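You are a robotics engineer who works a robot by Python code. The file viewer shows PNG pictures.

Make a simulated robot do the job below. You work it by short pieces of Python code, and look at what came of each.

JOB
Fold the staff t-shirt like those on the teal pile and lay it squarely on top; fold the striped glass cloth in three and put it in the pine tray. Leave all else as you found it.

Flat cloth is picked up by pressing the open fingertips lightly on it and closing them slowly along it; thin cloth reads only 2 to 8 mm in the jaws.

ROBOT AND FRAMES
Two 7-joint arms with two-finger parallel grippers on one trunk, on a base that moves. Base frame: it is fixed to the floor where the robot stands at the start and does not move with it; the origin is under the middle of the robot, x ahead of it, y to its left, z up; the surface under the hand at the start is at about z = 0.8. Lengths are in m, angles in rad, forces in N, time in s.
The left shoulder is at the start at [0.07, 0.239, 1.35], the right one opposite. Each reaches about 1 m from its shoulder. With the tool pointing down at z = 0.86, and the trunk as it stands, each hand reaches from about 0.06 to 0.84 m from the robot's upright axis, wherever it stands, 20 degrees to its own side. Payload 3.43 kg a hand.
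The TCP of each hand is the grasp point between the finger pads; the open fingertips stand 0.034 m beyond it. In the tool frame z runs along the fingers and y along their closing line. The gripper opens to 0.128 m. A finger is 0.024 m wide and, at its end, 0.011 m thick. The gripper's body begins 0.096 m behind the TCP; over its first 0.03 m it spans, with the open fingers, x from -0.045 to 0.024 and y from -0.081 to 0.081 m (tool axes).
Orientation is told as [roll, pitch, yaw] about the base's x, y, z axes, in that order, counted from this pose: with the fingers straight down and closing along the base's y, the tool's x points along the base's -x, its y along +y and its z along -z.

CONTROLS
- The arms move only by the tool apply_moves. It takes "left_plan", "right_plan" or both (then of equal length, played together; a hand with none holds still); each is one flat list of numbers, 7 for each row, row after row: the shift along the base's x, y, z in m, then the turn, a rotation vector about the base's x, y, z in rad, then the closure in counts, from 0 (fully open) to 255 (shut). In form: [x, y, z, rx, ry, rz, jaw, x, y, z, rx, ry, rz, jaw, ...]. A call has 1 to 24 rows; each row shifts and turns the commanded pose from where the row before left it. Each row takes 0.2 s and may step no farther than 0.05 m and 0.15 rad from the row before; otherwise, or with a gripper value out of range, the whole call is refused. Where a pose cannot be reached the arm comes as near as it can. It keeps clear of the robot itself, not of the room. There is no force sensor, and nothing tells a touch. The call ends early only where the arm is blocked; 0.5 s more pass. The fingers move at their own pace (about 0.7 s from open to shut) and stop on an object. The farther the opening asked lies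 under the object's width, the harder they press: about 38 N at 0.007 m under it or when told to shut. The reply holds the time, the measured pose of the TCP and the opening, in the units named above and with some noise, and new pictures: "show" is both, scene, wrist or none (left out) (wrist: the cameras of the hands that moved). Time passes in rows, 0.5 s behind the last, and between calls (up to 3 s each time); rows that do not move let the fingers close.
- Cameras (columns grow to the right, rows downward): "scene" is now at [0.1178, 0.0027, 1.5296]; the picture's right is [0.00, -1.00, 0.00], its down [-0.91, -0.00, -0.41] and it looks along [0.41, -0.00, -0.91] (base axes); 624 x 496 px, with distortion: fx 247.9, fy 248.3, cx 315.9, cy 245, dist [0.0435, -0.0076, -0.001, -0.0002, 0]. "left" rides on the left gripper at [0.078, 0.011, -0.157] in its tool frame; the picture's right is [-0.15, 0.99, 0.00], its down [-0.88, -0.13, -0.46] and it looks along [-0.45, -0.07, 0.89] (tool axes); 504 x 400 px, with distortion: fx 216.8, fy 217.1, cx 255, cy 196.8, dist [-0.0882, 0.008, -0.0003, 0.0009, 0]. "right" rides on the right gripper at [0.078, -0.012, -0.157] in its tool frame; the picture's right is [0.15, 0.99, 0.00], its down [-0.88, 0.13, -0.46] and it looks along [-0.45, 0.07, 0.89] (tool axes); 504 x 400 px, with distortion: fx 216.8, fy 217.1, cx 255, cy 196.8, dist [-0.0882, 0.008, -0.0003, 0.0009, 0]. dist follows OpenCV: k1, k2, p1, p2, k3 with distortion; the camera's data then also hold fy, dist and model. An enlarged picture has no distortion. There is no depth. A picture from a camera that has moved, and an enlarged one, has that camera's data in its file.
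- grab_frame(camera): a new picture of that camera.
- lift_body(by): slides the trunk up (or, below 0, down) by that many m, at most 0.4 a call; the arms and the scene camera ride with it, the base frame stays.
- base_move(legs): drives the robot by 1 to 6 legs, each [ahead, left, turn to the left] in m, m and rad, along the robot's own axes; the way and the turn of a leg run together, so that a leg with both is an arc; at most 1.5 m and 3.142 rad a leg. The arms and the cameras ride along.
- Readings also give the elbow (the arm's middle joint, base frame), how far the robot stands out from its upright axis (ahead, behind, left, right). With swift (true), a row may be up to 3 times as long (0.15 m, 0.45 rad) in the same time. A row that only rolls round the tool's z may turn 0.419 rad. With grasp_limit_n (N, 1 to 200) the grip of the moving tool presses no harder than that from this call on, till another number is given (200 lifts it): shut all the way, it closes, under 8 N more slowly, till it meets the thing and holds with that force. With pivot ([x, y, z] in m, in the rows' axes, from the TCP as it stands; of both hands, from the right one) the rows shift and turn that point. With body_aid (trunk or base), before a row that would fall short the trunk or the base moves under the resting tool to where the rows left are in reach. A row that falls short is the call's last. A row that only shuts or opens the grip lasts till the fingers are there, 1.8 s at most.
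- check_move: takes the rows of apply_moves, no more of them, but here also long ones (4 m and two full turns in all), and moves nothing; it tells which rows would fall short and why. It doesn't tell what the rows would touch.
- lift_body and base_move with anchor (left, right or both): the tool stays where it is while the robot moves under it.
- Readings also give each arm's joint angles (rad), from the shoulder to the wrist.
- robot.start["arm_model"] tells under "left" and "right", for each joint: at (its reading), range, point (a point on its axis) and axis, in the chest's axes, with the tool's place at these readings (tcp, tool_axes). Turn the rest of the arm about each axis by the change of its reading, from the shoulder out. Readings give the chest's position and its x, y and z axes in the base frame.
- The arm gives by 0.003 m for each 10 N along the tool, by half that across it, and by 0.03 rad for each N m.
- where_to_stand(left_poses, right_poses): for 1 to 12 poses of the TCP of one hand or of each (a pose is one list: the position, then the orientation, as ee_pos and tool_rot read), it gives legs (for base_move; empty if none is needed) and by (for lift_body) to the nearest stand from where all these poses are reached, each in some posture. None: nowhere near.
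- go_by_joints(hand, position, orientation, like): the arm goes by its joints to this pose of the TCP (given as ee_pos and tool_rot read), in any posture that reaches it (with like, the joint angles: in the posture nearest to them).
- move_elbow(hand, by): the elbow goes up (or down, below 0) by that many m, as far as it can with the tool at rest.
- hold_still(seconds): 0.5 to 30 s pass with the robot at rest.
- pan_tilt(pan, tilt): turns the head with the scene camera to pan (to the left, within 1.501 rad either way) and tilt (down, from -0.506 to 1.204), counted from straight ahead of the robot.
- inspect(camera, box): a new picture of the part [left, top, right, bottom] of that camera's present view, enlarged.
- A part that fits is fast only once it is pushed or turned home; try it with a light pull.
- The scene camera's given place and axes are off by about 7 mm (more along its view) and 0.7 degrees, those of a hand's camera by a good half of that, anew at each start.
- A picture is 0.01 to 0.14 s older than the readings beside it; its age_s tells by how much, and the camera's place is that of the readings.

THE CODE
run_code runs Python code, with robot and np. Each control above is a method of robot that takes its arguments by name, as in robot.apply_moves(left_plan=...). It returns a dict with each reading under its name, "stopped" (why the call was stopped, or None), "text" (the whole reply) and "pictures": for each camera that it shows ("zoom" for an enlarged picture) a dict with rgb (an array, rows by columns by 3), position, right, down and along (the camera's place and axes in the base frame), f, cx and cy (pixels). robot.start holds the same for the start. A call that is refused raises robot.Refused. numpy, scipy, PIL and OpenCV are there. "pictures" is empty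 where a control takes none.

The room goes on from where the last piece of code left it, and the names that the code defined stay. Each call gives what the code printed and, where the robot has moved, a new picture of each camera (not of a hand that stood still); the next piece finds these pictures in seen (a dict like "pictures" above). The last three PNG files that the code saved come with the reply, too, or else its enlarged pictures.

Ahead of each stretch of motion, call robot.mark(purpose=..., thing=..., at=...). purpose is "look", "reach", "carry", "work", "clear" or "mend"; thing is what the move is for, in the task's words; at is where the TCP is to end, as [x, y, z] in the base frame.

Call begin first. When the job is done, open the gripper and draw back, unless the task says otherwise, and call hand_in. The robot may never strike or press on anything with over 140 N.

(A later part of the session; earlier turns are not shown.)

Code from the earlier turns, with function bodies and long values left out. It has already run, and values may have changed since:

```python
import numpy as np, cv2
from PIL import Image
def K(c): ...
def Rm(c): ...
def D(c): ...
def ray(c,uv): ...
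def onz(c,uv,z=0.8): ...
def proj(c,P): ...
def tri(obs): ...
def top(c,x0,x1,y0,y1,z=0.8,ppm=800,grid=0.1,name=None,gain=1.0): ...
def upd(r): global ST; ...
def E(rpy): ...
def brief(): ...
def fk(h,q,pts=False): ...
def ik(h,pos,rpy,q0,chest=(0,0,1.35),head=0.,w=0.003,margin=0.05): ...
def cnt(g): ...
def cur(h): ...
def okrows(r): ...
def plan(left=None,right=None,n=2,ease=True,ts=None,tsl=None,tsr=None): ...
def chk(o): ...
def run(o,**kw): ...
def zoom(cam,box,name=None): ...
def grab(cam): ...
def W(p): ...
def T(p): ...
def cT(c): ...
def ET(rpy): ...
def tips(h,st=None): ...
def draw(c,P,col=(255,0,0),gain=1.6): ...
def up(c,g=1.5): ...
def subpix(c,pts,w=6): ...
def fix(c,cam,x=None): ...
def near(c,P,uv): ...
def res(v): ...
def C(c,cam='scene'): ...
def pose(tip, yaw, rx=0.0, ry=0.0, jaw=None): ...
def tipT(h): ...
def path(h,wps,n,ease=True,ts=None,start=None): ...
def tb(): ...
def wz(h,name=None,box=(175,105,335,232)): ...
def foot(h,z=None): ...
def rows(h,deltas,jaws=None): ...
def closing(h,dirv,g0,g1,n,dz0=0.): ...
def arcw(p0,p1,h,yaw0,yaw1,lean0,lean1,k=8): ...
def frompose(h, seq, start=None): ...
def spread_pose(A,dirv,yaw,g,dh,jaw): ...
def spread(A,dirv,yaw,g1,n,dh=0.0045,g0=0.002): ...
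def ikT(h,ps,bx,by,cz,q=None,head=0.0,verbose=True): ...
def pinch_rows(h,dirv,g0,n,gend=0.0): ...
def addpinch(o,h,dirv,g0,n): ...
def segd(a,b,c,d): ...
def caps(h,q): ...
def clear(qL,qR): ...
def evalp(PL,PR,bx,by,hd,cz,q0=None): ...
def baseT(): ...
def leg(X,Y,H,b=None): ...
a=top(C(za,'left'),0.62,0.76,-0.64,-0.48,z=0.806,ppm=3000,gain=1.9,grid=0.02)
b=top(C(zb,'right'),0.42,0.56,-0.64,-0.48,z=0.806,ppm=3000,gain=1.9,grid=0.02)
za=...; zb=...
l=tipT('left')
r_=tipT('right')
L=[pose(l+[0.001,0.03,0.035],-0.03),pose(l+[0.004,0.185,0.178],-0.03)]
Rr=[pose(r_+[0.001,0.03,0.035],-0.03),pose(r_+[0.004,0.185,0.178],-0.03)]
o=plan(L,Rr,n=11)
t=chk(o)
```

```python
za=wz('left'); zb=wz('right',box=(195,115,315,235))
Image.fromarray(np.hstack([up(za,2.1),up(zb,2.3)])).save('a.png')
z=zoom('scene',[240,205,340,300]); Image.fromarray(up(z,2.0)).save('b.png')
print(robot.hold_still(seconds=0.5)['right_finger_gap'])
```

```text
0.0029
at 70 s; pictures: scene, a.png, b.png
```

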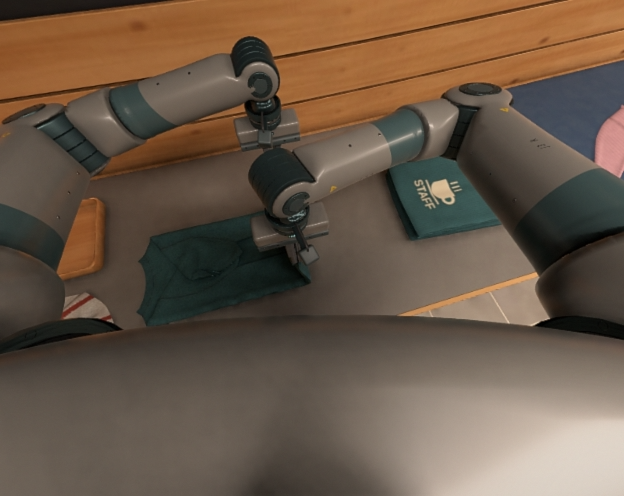

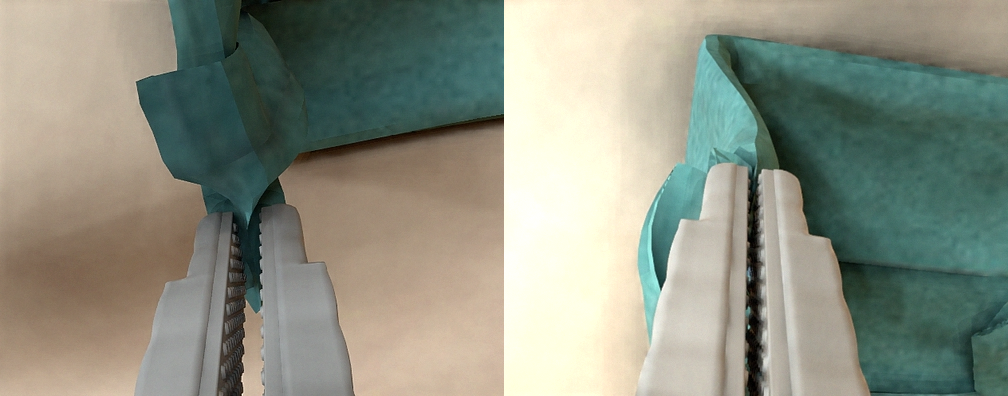

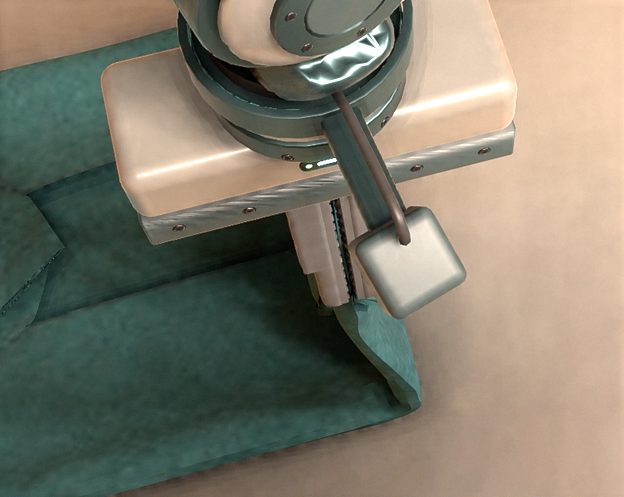

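```python
b=baseT(); upd(robot.base_move(legs=[leg(b[0]+0.003,b[1]+0.21,b[2])])); tb()
l=tipT('left');r_=tipT('right')
L=[pose([0.722,0.0,0.852],-0.03,-0.2)]
Rr=[pose([0.483,0.012,0.852],-0.03,-0.1)]
o=plan(L,Rr,n=9); t=chk(o)
if 'short' not in t:
    run(o); tb()
```

```text
left tipT [ 0.7139 -0.1594  0.979 ] rpyT [ 0.004  0.    -0.033] gap 0.007 q [ 1.17  0.5  -1.3   1.86  1.25 -1.74  1.55]
right tipT [ 0.4756 -0.147   0.9791] rpyT [-0.001  0.006 -0.03 ] gap 0.0029 q [ 1.25  0.1  -1.62  2.24 -1.87  1.71 -1.28]
baseT [ 0.145 -0.097] -0.303 chest z 1.35 t 72.0
9 rows: every row is in reach
left tipT [ 7.224e-01 -5.000e-04  8.515e-01] rpyT [-0.195 -0.004 -0.027] gap 0.007 q [ 0.87  0.94 -1.27  1.92  1.15 -1.26  1.21]
right tipT [0.4815 0.0132 0.8529] rpyT [-0.096 -0.005 -0.03 ] gap 0.0029 q [ 1.06 -0.31 -1.84  1.7  -2.05  1.64 -1.34]
baseT [ 0.145 -0.097] -0.302 chest z 1.3491 t 75.1
at 75 s; pictures: scene, right, left
```

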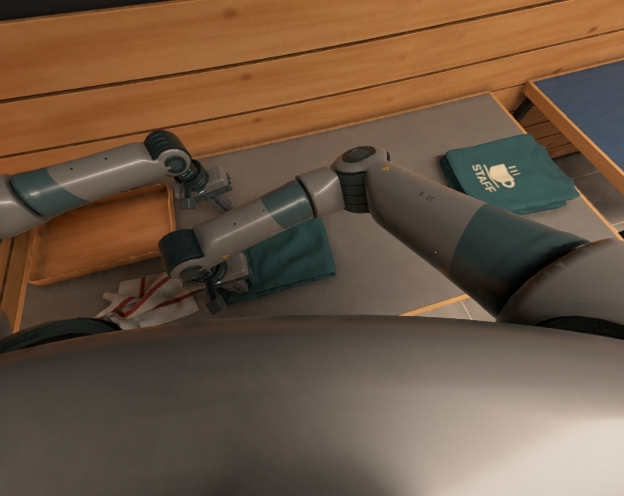

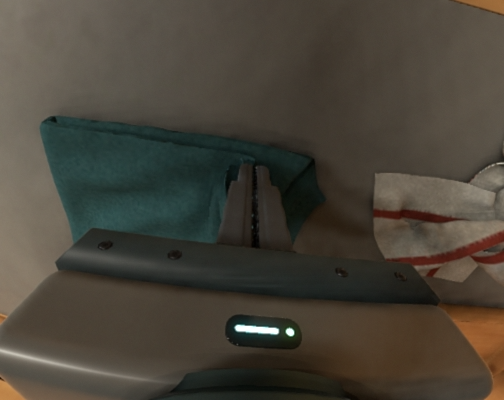

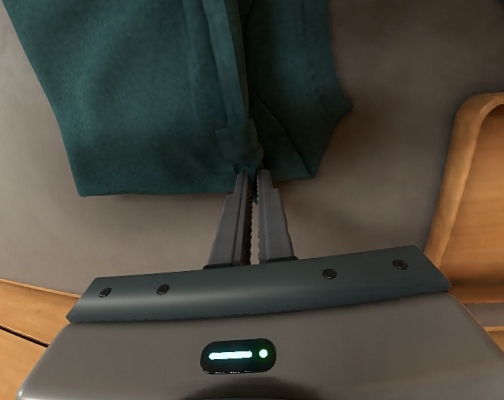

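```python
def views(x0,x1,y0,y1,z_,ppm=1300,cams=('left','right'),gain=1.8,name='a.png',grid=0.05):
    ims=[top(C(grab(c),c),x0,x1,y0,y1,z=z_,ppm=ppm,gain=gain,grid=grid) for c in cams]
    Image.fromarray(np.hstack(ims)).save(name)
views(0.4,0.8,-0.32,0.15,0.812)
z=zoom('scene',[190,200,350,315]); top(C(z),0.4,0.8,-0.32,0.15,z=0.812,ppm=1300,gain=1.8,grid=0.05,name='b.png')
zb=zoom('right',[30,90,340,250]); Image.fromarray(up(zb,2.0)).save('c.png')
```

```text
at 75 s; pictures: a.png, b.png, c.png
```

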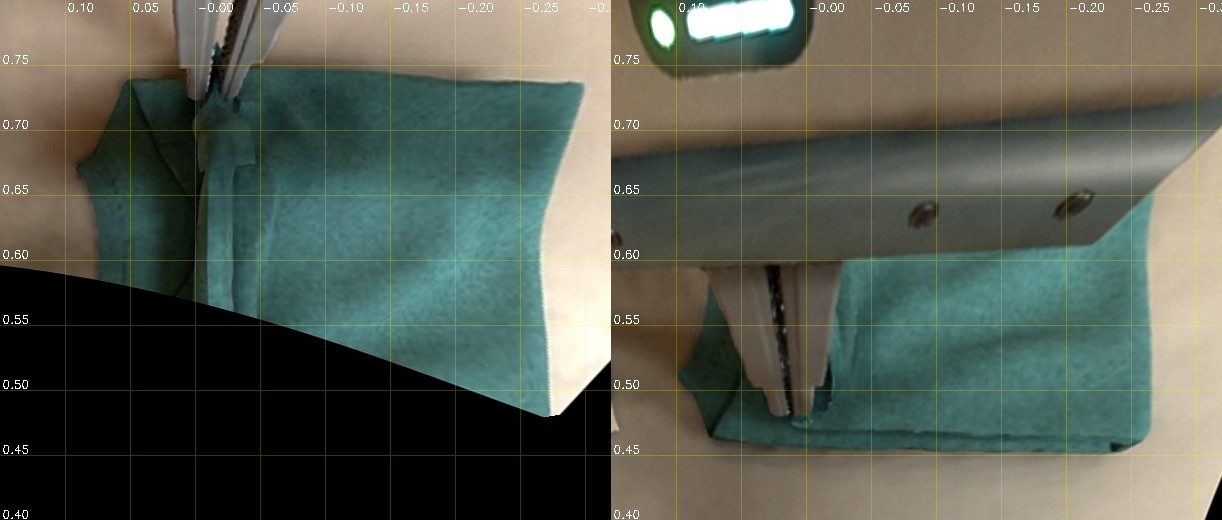

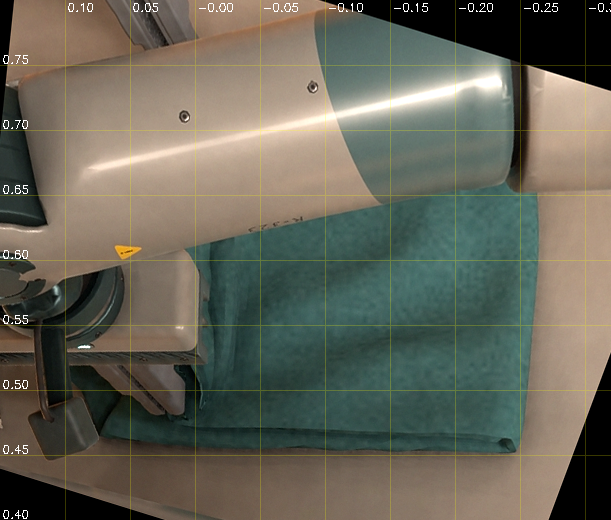

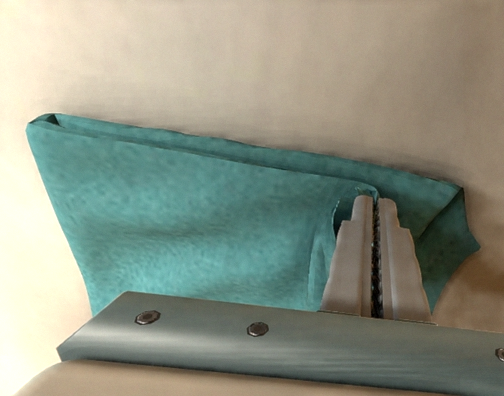

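```python
L=[pose([0.716,0.052,0.828],-0.03,-0.4)]
Rr=[pose([0.474,0.036,0.826],-0.03,-0.1)]
o=plan(L,Rr,n=6); t=chk(o)
if 'short' not in t:
    run(o); tb()
    views(0.4,0.8,-0.32,0.15,0.815)
    z=zoom('scene',[190,200,350,315]); top(C(z),0.4,0.8,-0.32,0.15,z=0.815,ppm=1300,gain=1.8,grid=0.05,name='b.png')
```

```text
6 rows: every row is in reach
left tipT [0.716  0.0522 0.8275] rpyT [-0.405 -0.015 -0.028] gap 0.0069 q [ 0.71  1.12 -1.22  1.88  1.32 -0.92  0.93]
right tipT [0.4748 0.0343 0.8268] rpyT [-0.101 -0.004 -0.029] gap 0.0029 q [ 1.02 -0.36 -1.88  1.6  -2.08  1.6  -1.35]
baseT [ 0.145 -0.097] -0.303 chest z 1.3495 t 76.9
at 77 s; pictures: scene, right, left, a.png, b.png
```

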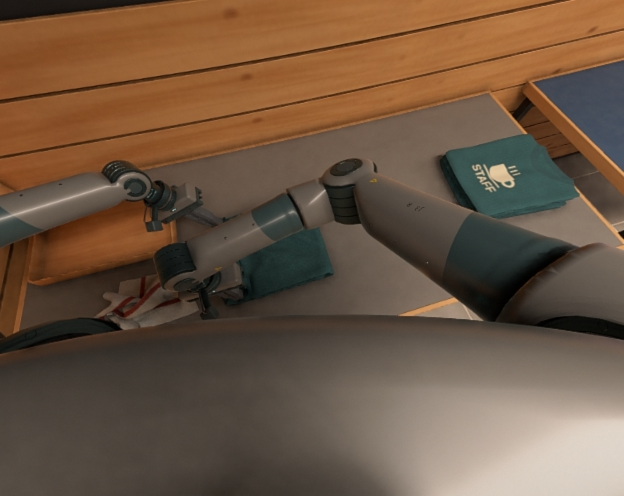

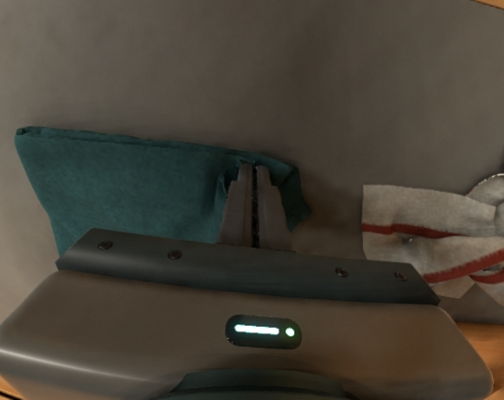

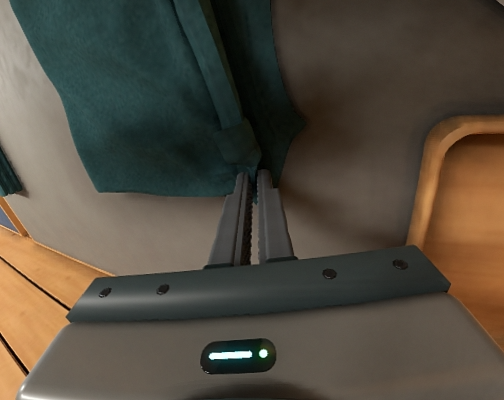

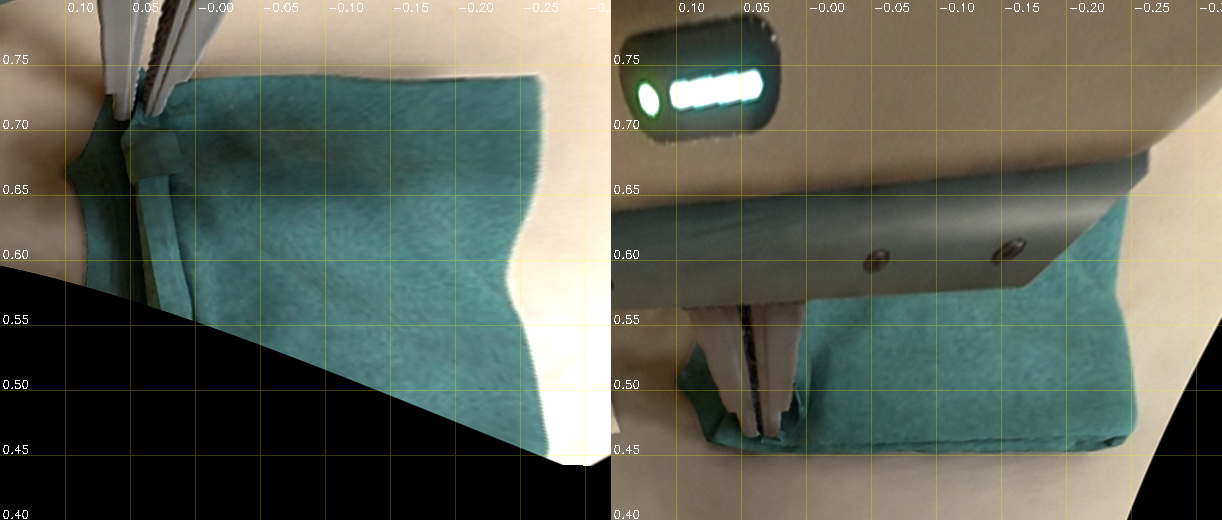

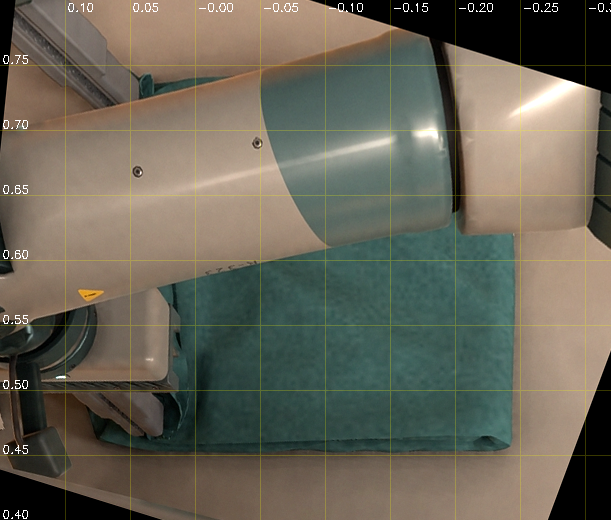

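```python
L=[pose([0.716,0.056,0.831],-0.03,-0.38,0,cnt(0.032)),pose([0.716,0.066,0.88],-0.03,-0.2,0,cnt(0.034)),pose([0.716,-0.06,0.905],-0.01,0,0,cnt(0.046)),pose([0.714,-0.226,0.865],0,0.08,0,cnt(0.046))]
Rr=[pose([0.474,0.037,0.830],-0.03,-0.08,0,cnt(0.032)),pose([0.474,0.042,0.88],-0.03,0,0,cnt(0.034)),pose([0.476,-0.07,0.905],-0.01,0,0,cnt(0.046)),pose([0.478,-0.226,0.865],0,0.08,0,cnt(0.046))]
o=plan(L,Rr,n=16,ease=False,ts=[3/16,6/16,10/16,1]); t=chk(o)
if 'short' not in t:
    robot.mark(purpose='reach',thing='folded staff t-shirt, fold corners',at=list(L[-1][0]))
    run(o); tb()
    views(0.4,0.8,-0.32,0.15,0.812)
    za=wz('left',box=(170,90,370,250)); zb=wz('right',box=(170,90,370,250))
    Image.fromarray(np.hstack([draw(C(za,'left'),foot('left',0.808),gain=1.9),draw(C(zb,'right'),foot('right',0.808),gain=1.9)])).save('b.png')
```

```text
16 rows: every row is in reach
left tipT [ 0.7129 -0.2246  0.8658] rpyT [0.084 0.002 0.001] gap 0.0461 q [ 1.06  0.29 -1.4   1.55  1.08 -1.66  1.52]
right tipT [ 0.4772 -0.2245  0.8646] rpyT [ 0.076  0.006 -0.006] gap 0.0463 q [ 1.13  0.38 -1.8   2.21 -2.13  1.44 -1.54]
baseT [ 0.145 -0.097] -0.302 chest z 1.35 t 81.0
at 81 s; pictures: scene, right, left, a.png, b.png
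```

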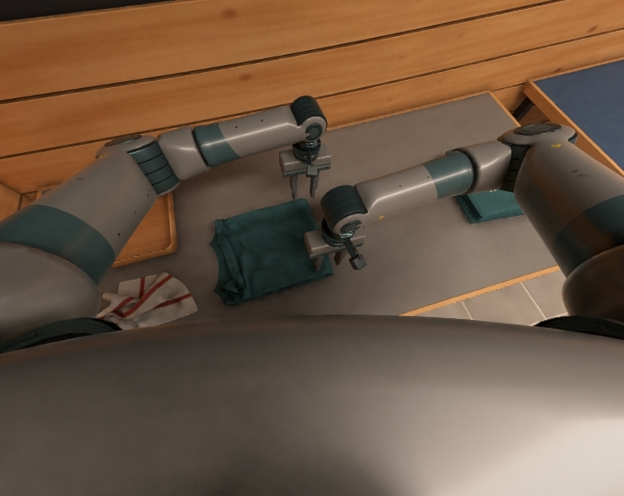

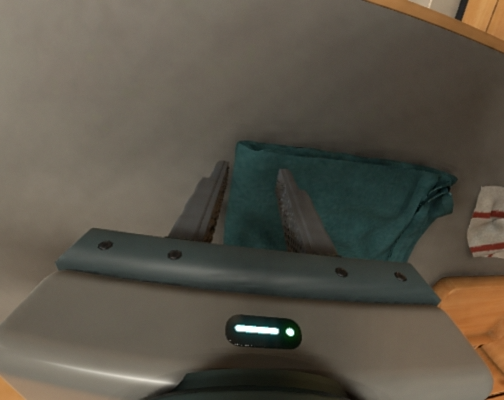

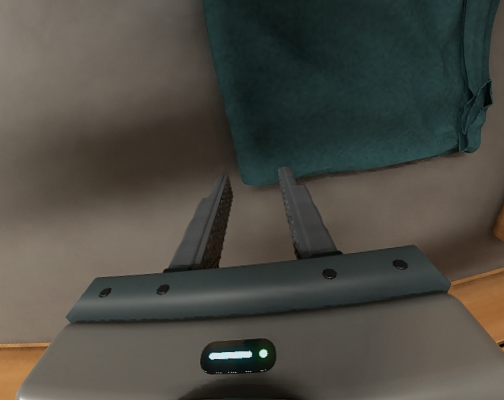

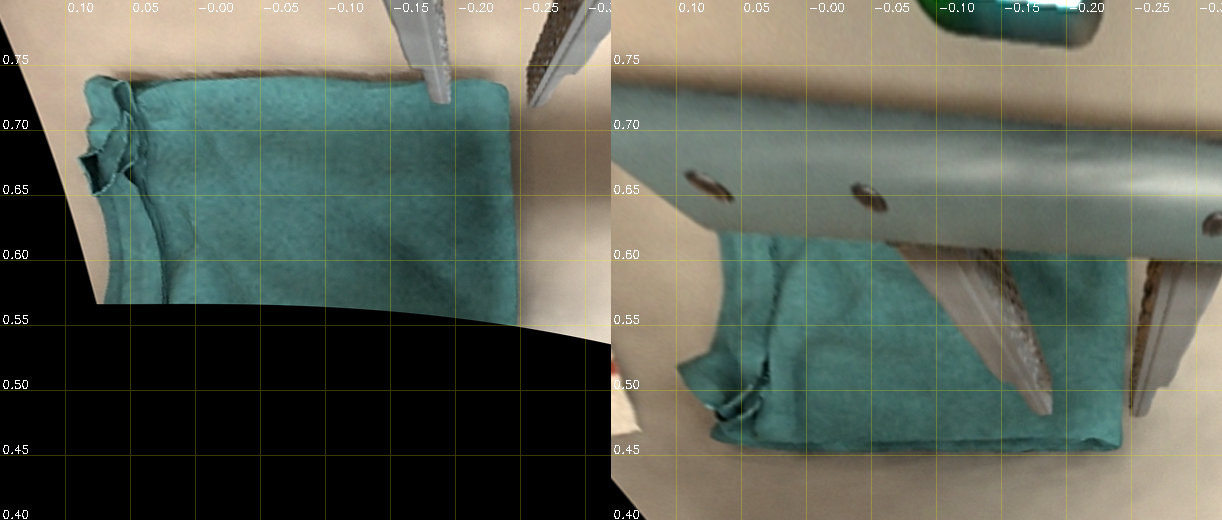

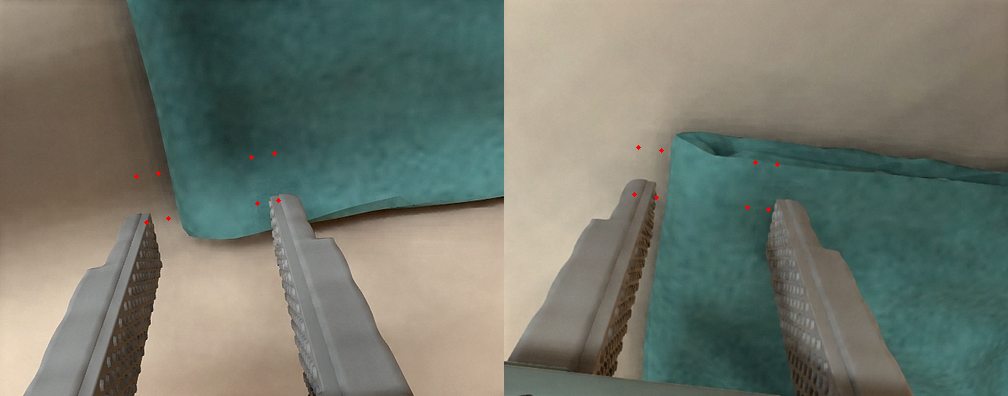

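```python
L=[pose([0.712,-0.223,0.825],0,0.1),pose([0.712,-0.223,0.8058],0,0.1)]
Rr=[pose([0.480,-0.224,0.825],0,0.1),pose([0.480,-0.224,0.8058],0,0.1)]
o=plan(L,Rr,n=6,ts=[0.6,1])
for h in o:
    gs=np.linspace(0.046,0.022,5)
    o[h]=np.vstack([o[h],rows(h,[[0,0.0025,0.0002]]*4+[[0,0,0]],[o[h][-1,6]]+[round(cnt(g)) for g in gs[1:]])])
t=chk(o)
if 'short' not in t:
    run(o); tb()
    za=wz('left'); zb=wz('right')
    Image.fromarray(np.hstack([up(za,2.0),up(zb,2.0)])).save('a.png')
    z=zoom('scene',[285,190,365,290]);Image.fromarray(up(z,2.0)).save('b.png')
```

```text
11 rows: every row is in reach
left tipT [ 0.7119 -0.2163  0.8081] rpyT [ 0.099  0.    -0.003] gap 0.0217 q [ 0.99  0.28 -1.42  1.47  1.01 -1.59  1.47]
right tipT [ 0.4808 -0.2171  0.8063] rpyT [ 0.101 -0.005  0.002] gap 0.0212 q [ 1.05  0.38 -1.85  2.1  -2.23  1.35 -1.61]
baseT [ 0.145 -0.097] -0.302 chest z 1.3487 t 83.8
at 84 s; pictures: scene, right, left, a.png, b.png
```

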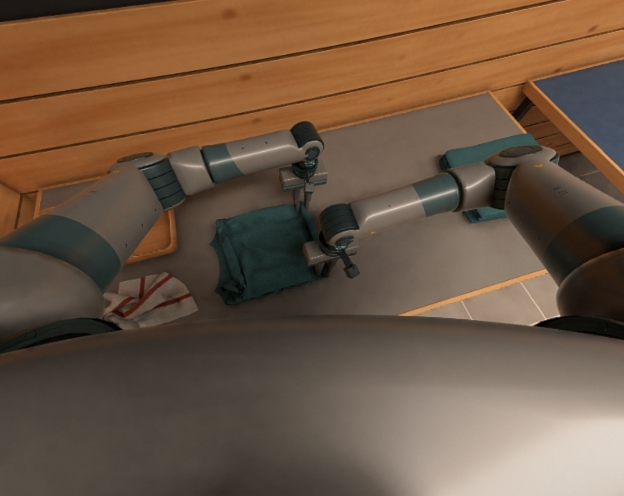

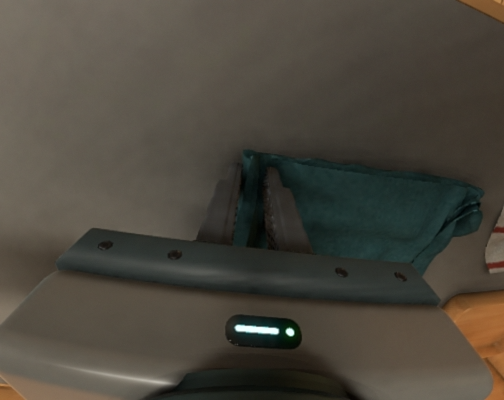

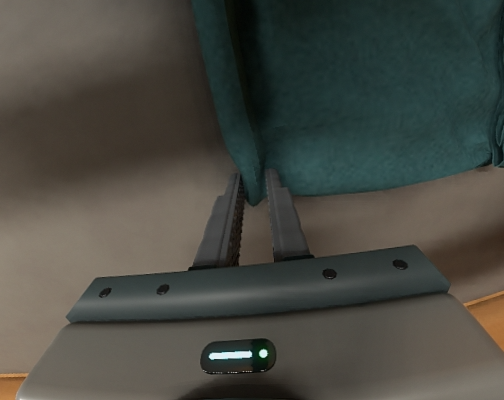

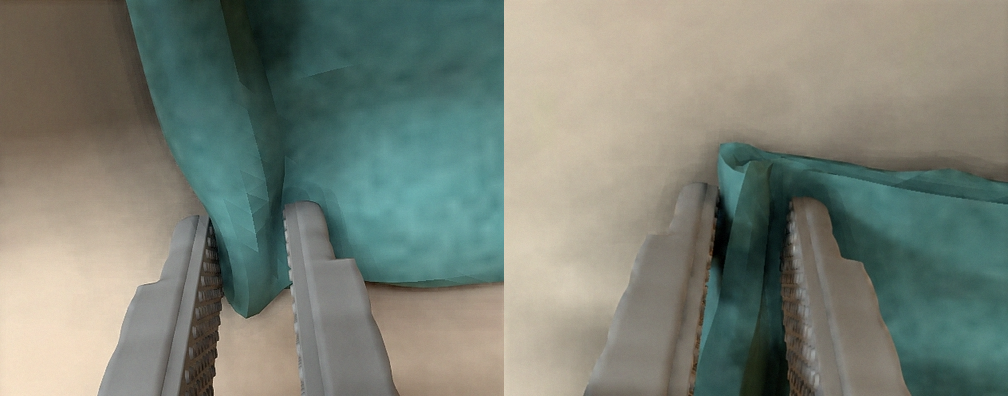

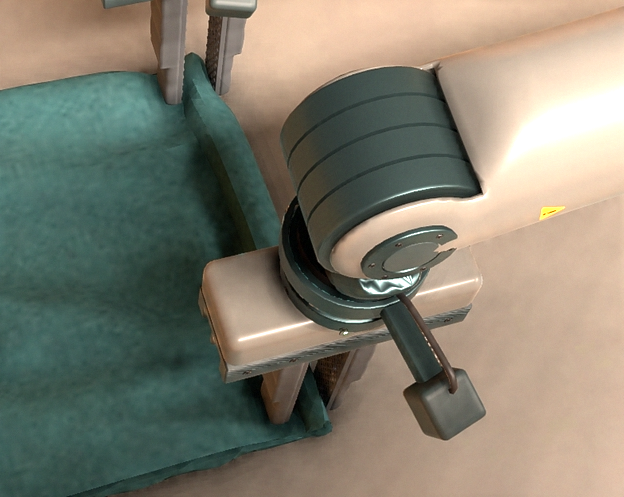

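```python
o={h:rows(h,[[0,0.003,0],[0,0.002,0],[0,0.001,0],[0,0,0]],[round(cnt(0.014)),round(cnt(0.007)),255,255]) for h in('left','right')}
run(o); tb()
za=wz('left'); zb=wz('right')
Image.fromarray(np.hstack([up(za,2.0),up(zb,2.0)])).save('a.png')
```

```text
left tipT [ 0.712  -0.2116  0.8085] rpyT [ 0.096 -0.002 -0.005] gap 0.0079 q [ 0.99  0.29 -1.42  1.48  1.   -1.59  1.47]
right tipT [ 0.4792 -0.2101  0.8077] rpyT [ 0.106 -0.008  0.001] gap 0.0075 q [ 1.04  0.36 -1.84  2.1  -2.24  1.35 -1.6 ]
baseT [ 0.145 -0.097] -0.303 chest z 1.3487 t 84.8
at 85 s; pictures: scene, right, left, a.png
```

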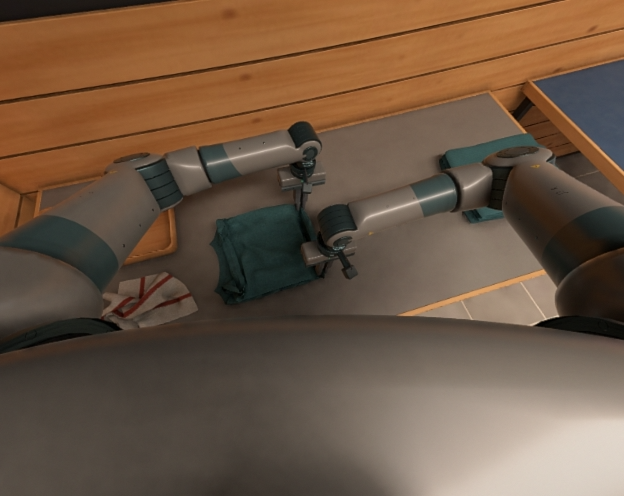

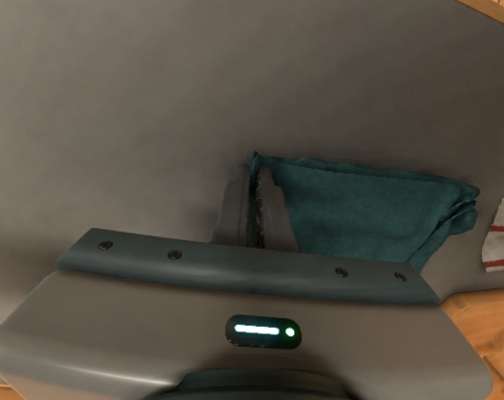

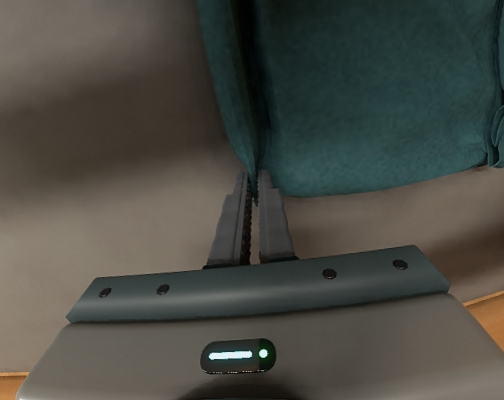

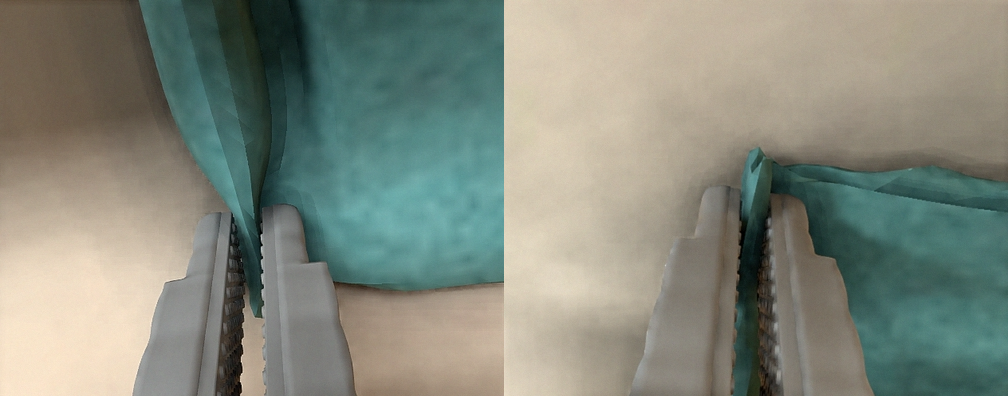

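```python
L=[pose([0.713,-0.20,0.87],0,0.1),pose([0.716,-0.22,1.05],-0.02,0.05),pose([0.720,-0.316,1.195],-0.05,0)]
Rr=[pose([0.480,-0.20,0.87],0,0.1),pose([0.483,-0.215,1.05],-0.02,0.05),pose([0.487,-0.304,1.195],-0.05,0)]
o=plan(L,Rr,n=16,ts=[0.16,0.6,1]); t=chk(o)
if 'short' not in t:
    robot.mark(purpose='carry',thing='folded staff t-shirt, onto the teal pile',at=list(pose([0.727,-0.76,0.875],0)[0]))
    run(o); tb()
```

```text
16 rows: every row is in reach
left tipT [ 0.7212 -0.3112  1.1924] rpyT [-0.001  0.003 -0.044] gap 0.0073 q [ 1.69  0.17 -1.43  1.47  1.67 -1.74  1.57]
right tipT [ 0.4883 -0.3027  1.1931] rpyT [-0.005  0.005 -0.044] gap 0.0074 q [ 1.67  0.49 -1.28  2.35 -1.27  1.75 -1.49]
baseT [ 0.145 -0.097] -0.302 chest z 1.3492 t 89.4
at 90 s; pictures: scene, right, left
```

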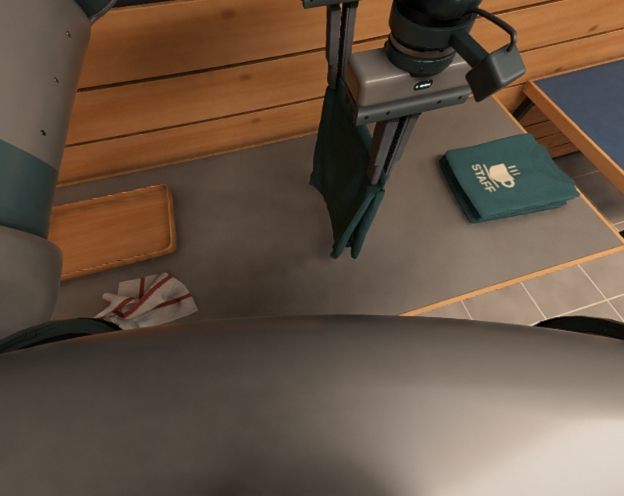

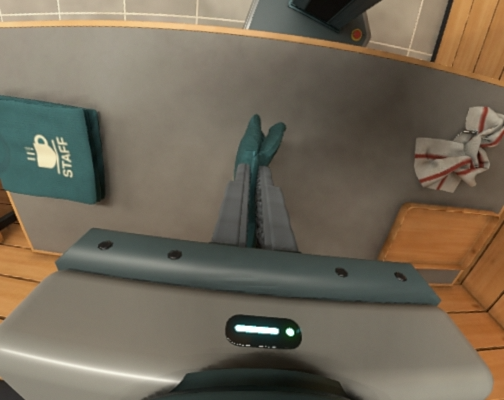

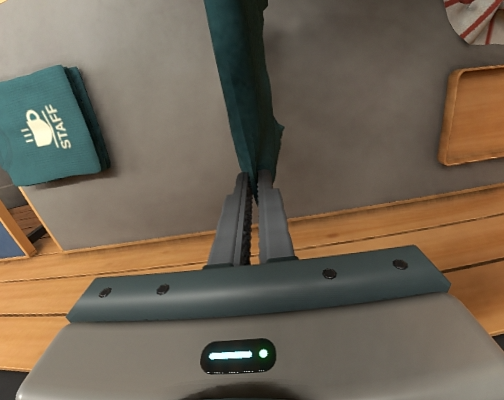

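```python
z=zoom('scene',[290,160,410,270]); zb=zoom('right',[215,100,305,190]); za=zoom('left',[190,0,320,210])
Image.fromarray(up(z,2.2)).save('a.png'); Image.fromarray(np.hstack([up(za,2.2),up(zb,2.2)])).save('b.png')
print(tri([(C(seen['scene']),(333,257)),(C(seen['right'],'right'),(283,124))]))
print(tri([(C(seen['scene']),(354,258)),(C(seen['right'],'right'),(256,115))]))
print(tri([(C(seen['scene']),(310,183)),(C(seen['left'],'left'),(283,128))]))
```

```text
(array([ 0.47180096, -0.24254119,  0.91376927]), [0.0017707899949017402, 0.0017707899949016264])
(array([ 0.46206352, -0.30067869,  0.88660032]), [0.0011095229576026794, 0.0011095229576028093])
(array([ 0.72721503, -0.25449247,  0.90080143]), [0.0004236254029901045, 0.00042362540299000385])
at 90 s; pictures: a.png, b.png
```

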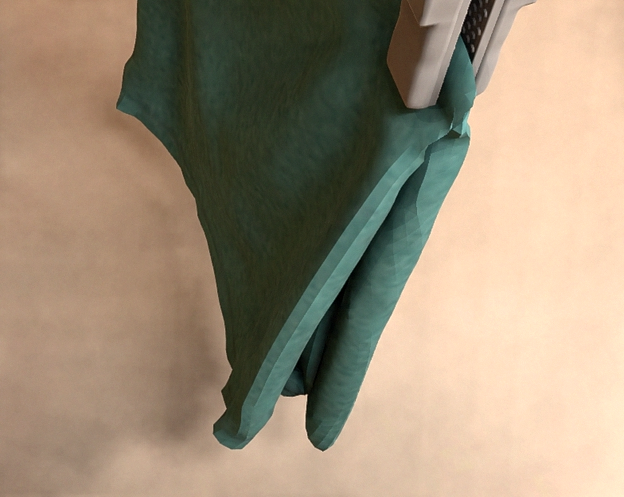

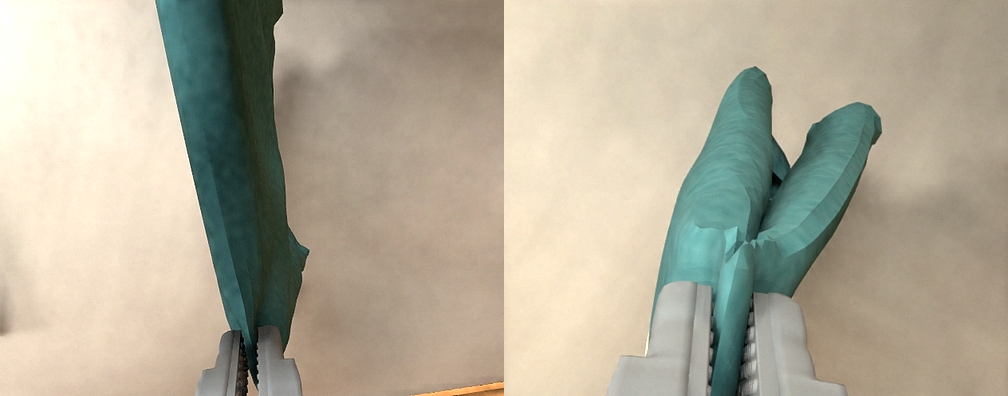

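```python
def pair(Y,z_,rx=0.,jaw=None,dx=0.,sep=0.233):
    xm=0.612+0.05*(Y+0.735)+dx; a=-0.052; d=np.array([np.cos(a),np.sin(a),0])*sep/2; m=np.array([xm,Y,z_])
    return pose(m+d,a,rx,0,jaw),pose(m-d,a,rx,0,jaw)
pp=[pair(-1.0,1.21),pair(-1.115,1.205),pair(-1.115,1.125),pair(-1.03,1.10),pair(-0.90,0.985,-0.1),pair(-0.76,0.875,-0.4)]
for B in[(0.15,-0.68,-0.42),(0.15,-0.69,-0.48)]:
    e=evalp([p[0] for p in pp],[p[1] for p in pp],*B,1.35); print(B,e[:3],np.round(e[3][1][2],2),np.round(e[4][1][2],2),np.round(e[4][-1][2],2))
o={h:rows(h,[[0,0,0.008],[0,0,0.012]]) for h in('left','right')}
run(o)
upd(robot.base_move(legs=[leg(0.15,-0.685,-0.46)])); tb()
```

```text
(0.15, -0.68, -0.42) (array([0.   , 0.001, 0.   , 0.   , 0.   , 0.   ]), array([0., 0., 0., 0., 0., 0.]), array([0.072, 0.071, 0.072, 0.072, 0.072, 0.072])) [ 1.75 -0.35 -1.52  0.51  1.67 -1.71  1.24] [ 1.6   0.9  -1.22  2.16 -1.34  1.87 -2.21] [ 1.09 -0.16 -1.83  1.82 -2.04  1.94 -1.45]
(0.15, -0.69, -0.48) (array([0., 0., 0., 0., 0., 0.]), array([0., 0., 0., 0., 0., 0.]), array([0.072, 0.072, 0.072, 0.072, 0.072, 0.072])) [ 1.72 -0.18 -1.47  0.75  1.62 -1.73  1.38] [ 1.6   0.8  -1.24  2.13 -1.35  1.86 -2.21] [ 1.1  -0.24 -1.85  1.77 -2.04  1.92 -1.48]
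left tipT [ 0.6823 -0.9943  1.2119] rpyT [-0.002  0.004 -0.208] gap 0.0073 q [ 1.71  0.16 -1.41  1.45  1.69 -1.77  1.57]
right tipT [ 0.454  -0.9472  1.213 ] rpyT [-0.008  0.005 -0.204] gap 0.0074 q [ 1.74  0.5  -1.3   2.33 -1.21  1.73 -1.51]
baseT [ 0.145 -0.689] -0.457 chest z 1.35 t 94.4
at 95 s; pictures: scene, right, left
```

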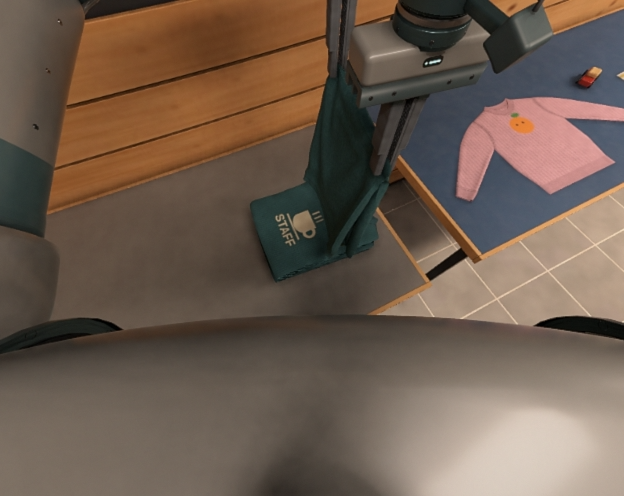

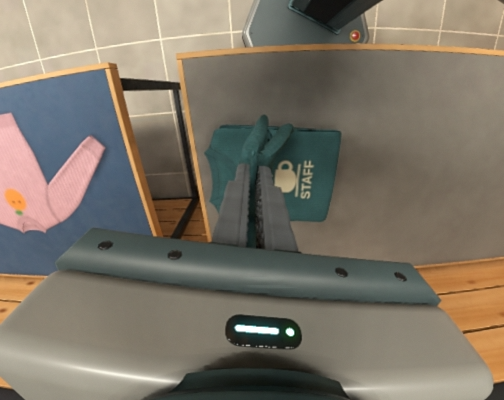

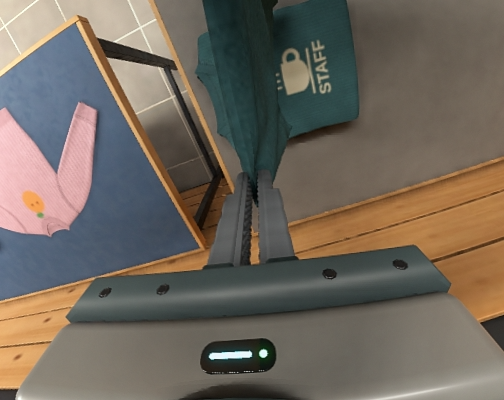

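```python
zq=zoom('right',[190,105,360,240]); zs_=zoom('scene',[240,170,390,290])
Image.fromarray(np.hstack([top(C(zq,'right'),0.42,0.8,-1.14,-0.68,z=0.848,ppm=1300,gain=1.5,grid=0.05),top(C(zs_),0.42,0.8,-1.14,-0.68,z=0.848,ppm=1300,gain=1.5,grid=0.05)])).save('a.png')
pp=[pair(-1.085,1.205),pair(-1.115,1.175),pair(-1.115,1.125)]
o=plan([p[0] for p in pp],[p[1] for p in pp],n=10); t=chk(o)
if 'short' not in t:
    run(o); tb()
    z=zoom('scene',[290,130,450,280]); Image.fromarray(up(z,2.0)).save('b.png')
    zb=zoom('right',[190,80,380,230]); Image.fromarray(up(zb,2.0)).save('c.png')
```

```text
10 rows: every row is in reach
left tipT [ 0.7076 -1.1229  1.126 ] rpyT [ 0.005  0.001 -0.054] gap 0.0073 q [ 1.61 -0.17 -1.48  0.85  1.54 -1.66  1.43]
right tipT [ 0.474  -1.1113  1.1235] rpyT [ 0.003 -0.001 -0.06 ] gap 0.0074 q [ 1.55  0.87 -1.39  2.22 -1.49  1.71 -2.19]
baseT [ 0.145 -0.689] -0.459 chest z 1.349 t 99.9
at 100 s; pictures: scene, right, left, a.png, b.png, c.png
```

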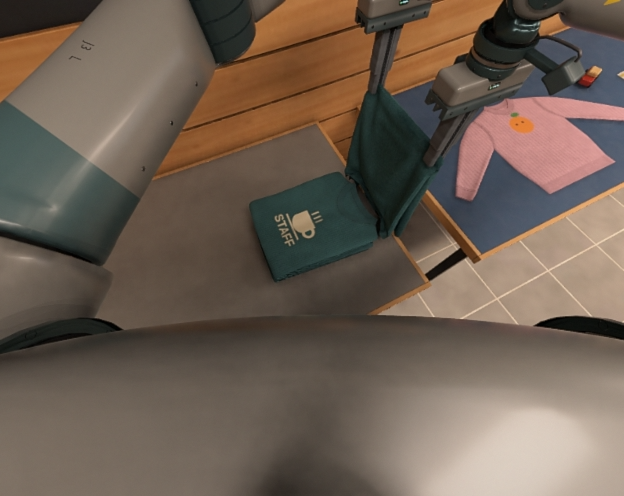

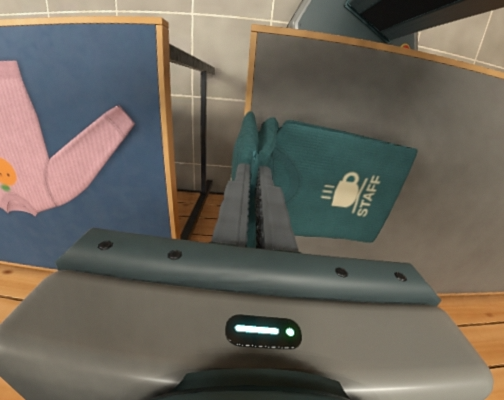

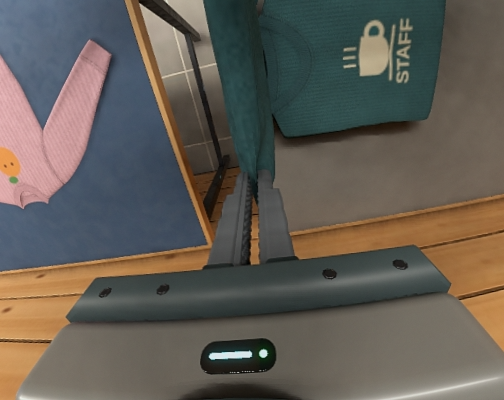

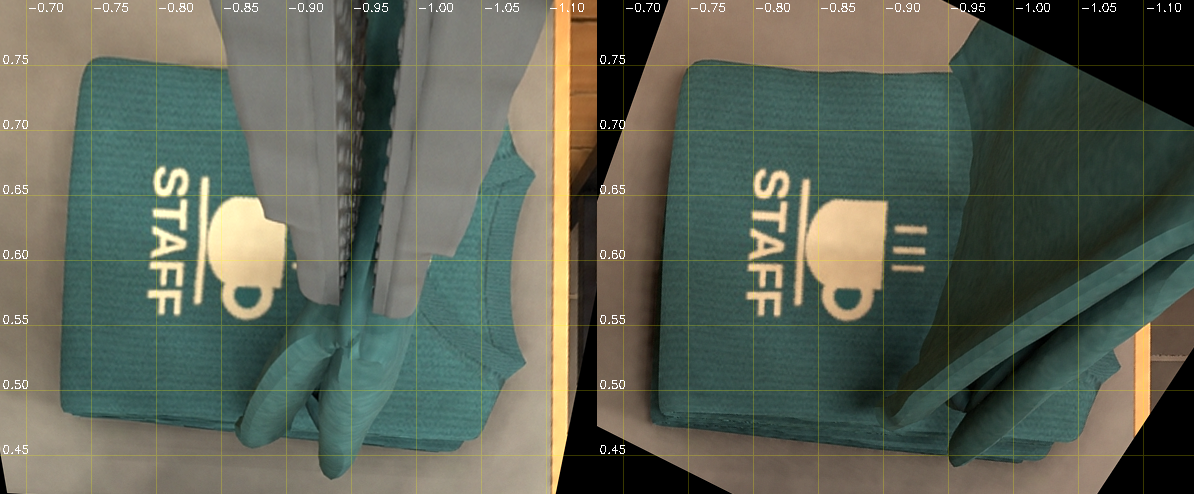

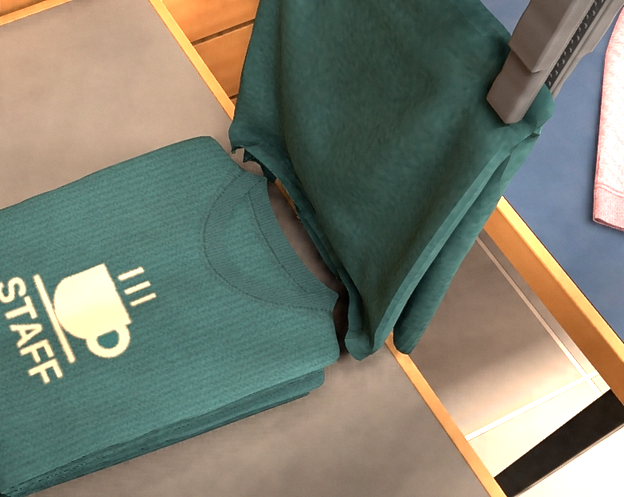

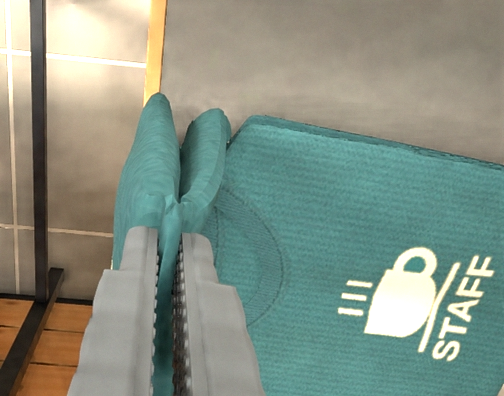

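```python
pp=[pair(-1.035,1.098,0,dx=0.004),pair(-0.91,0.99,-0.15,dx=0.004),pair(-0.79,0.895,-0.35,dx=0.004)]
o=plan([p[0] for p in pp],[p[1] for p in pp],n=18); t=chk(o)
if 'short' not in t:
    run(o); tb()
    views(0.42,0.8,-1.14,-0.68,0.86,gain=1.6)
    z=zoom('scene',[235,160,400,295]); Image.fromarray(up(z,2.0)).save('b.png')
```

```text
18 rows: every row is in reach
left tipT [ 0.7317 -0.794   0.8954] rpyT [-0.348 -0.014 -0.044] gap 0.0073 q [ 1.16  0.83 -1.57  1.93  1.19 -1.04  1.55]
right tipT [ 0.4993 -0.783   0.8968] rpyT [-0.349 -0.011 -0.039] gap 0.0073 q [ 1.32 -0.18 -1.94  1.9  -1.87  1.7  -1.39]
baseT [ 0.145 -0.689] -0.457 chest z 1.3485 t 105.4
at 106 s; pictures: scene, right, left, a.png, b.png
```

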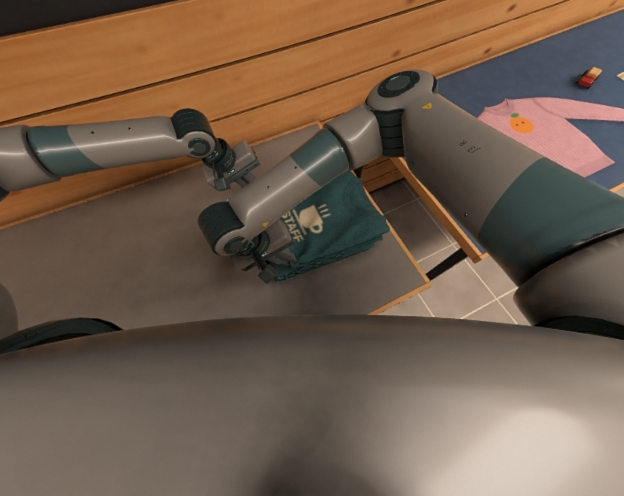

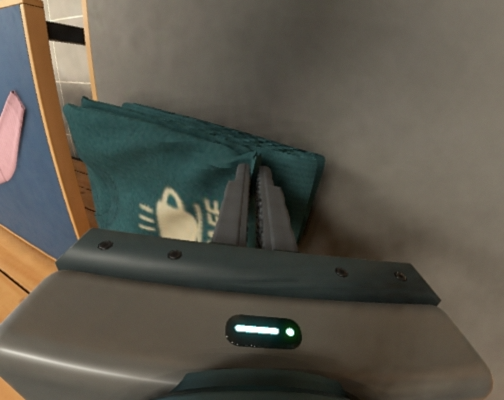

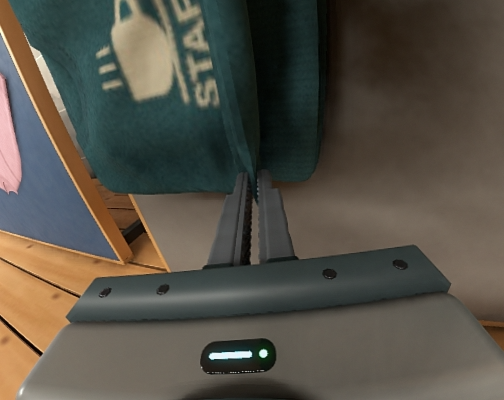

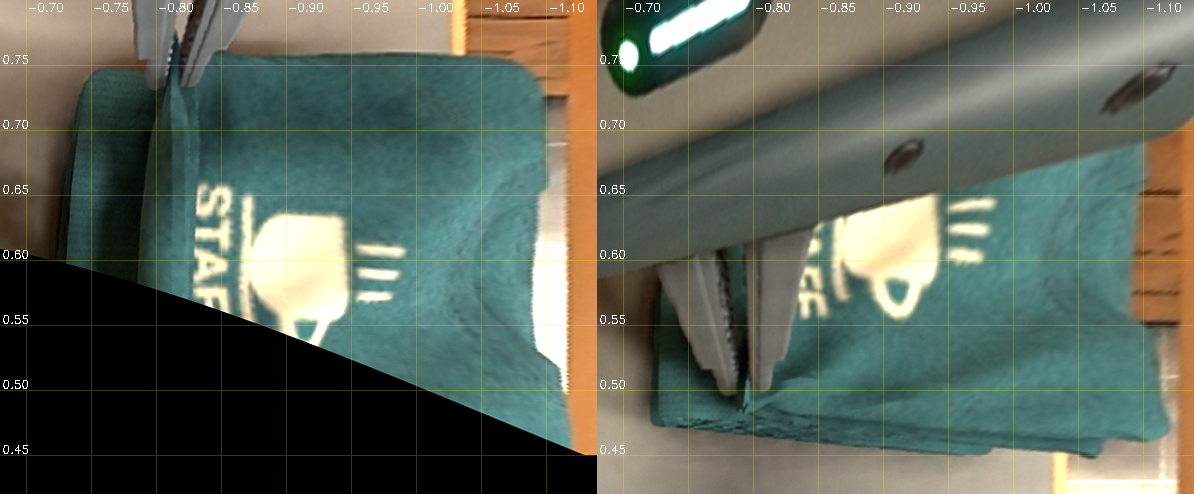

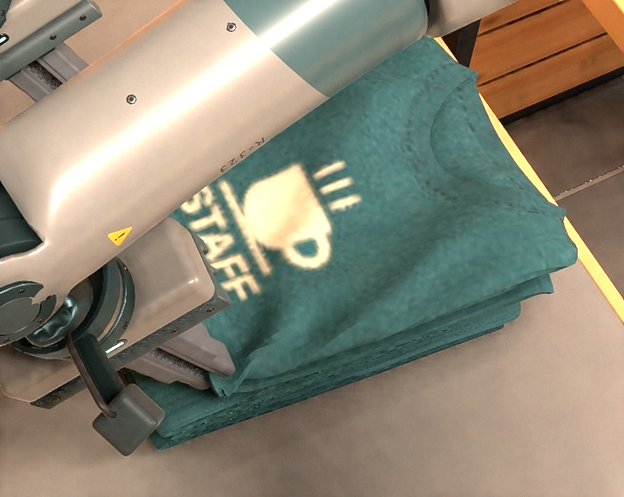

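```python
pp=[pair(-0.762,0.880,-0.40,dx=0.003),pair(-0.748,0.868,-0.45,dx=0.003)]
o=plan([p[0] for p in pp],[p[1] for p in pp],n=6); t=chk(o)
if 'short' not in t:
    run(o); tb()
    views(0.42,0.8,-1.14,-0.68,0.865,gain=1.6)
    z=zoom('scene',[235,160,400,295]); Image.fromarray(up(z,2.0)).save('b.png')
    top(C(z),0.42,0.8,-1.14,-0.68,z=0.865,ppm=1300,gain=1.6,grid=0.05,name='c.png')
```

```text
6 rows: every row is in reach
left tipT [ 0.7294 -0.7547  0.8694] rpyT [-0.462 -0.026 -0.053] gap 0.0085 q [ 1.06  0.96 -1.56  1.95  1.16 -0.84  1.44]
right tipT [ 0.4973 -0.7424  0.8702] rpyT [-0.469 -0.032 -0.052] gap 0.008 q [ 1.25 -0.36 -2.02  1.71 -1.86  1.76 -1.36]
baseT [ 0.145 -0.689] -0.459 chest z 1.3492 t 107.2
at 108 s; pictures: scene, right, left, a.png, b.png, c.png
```

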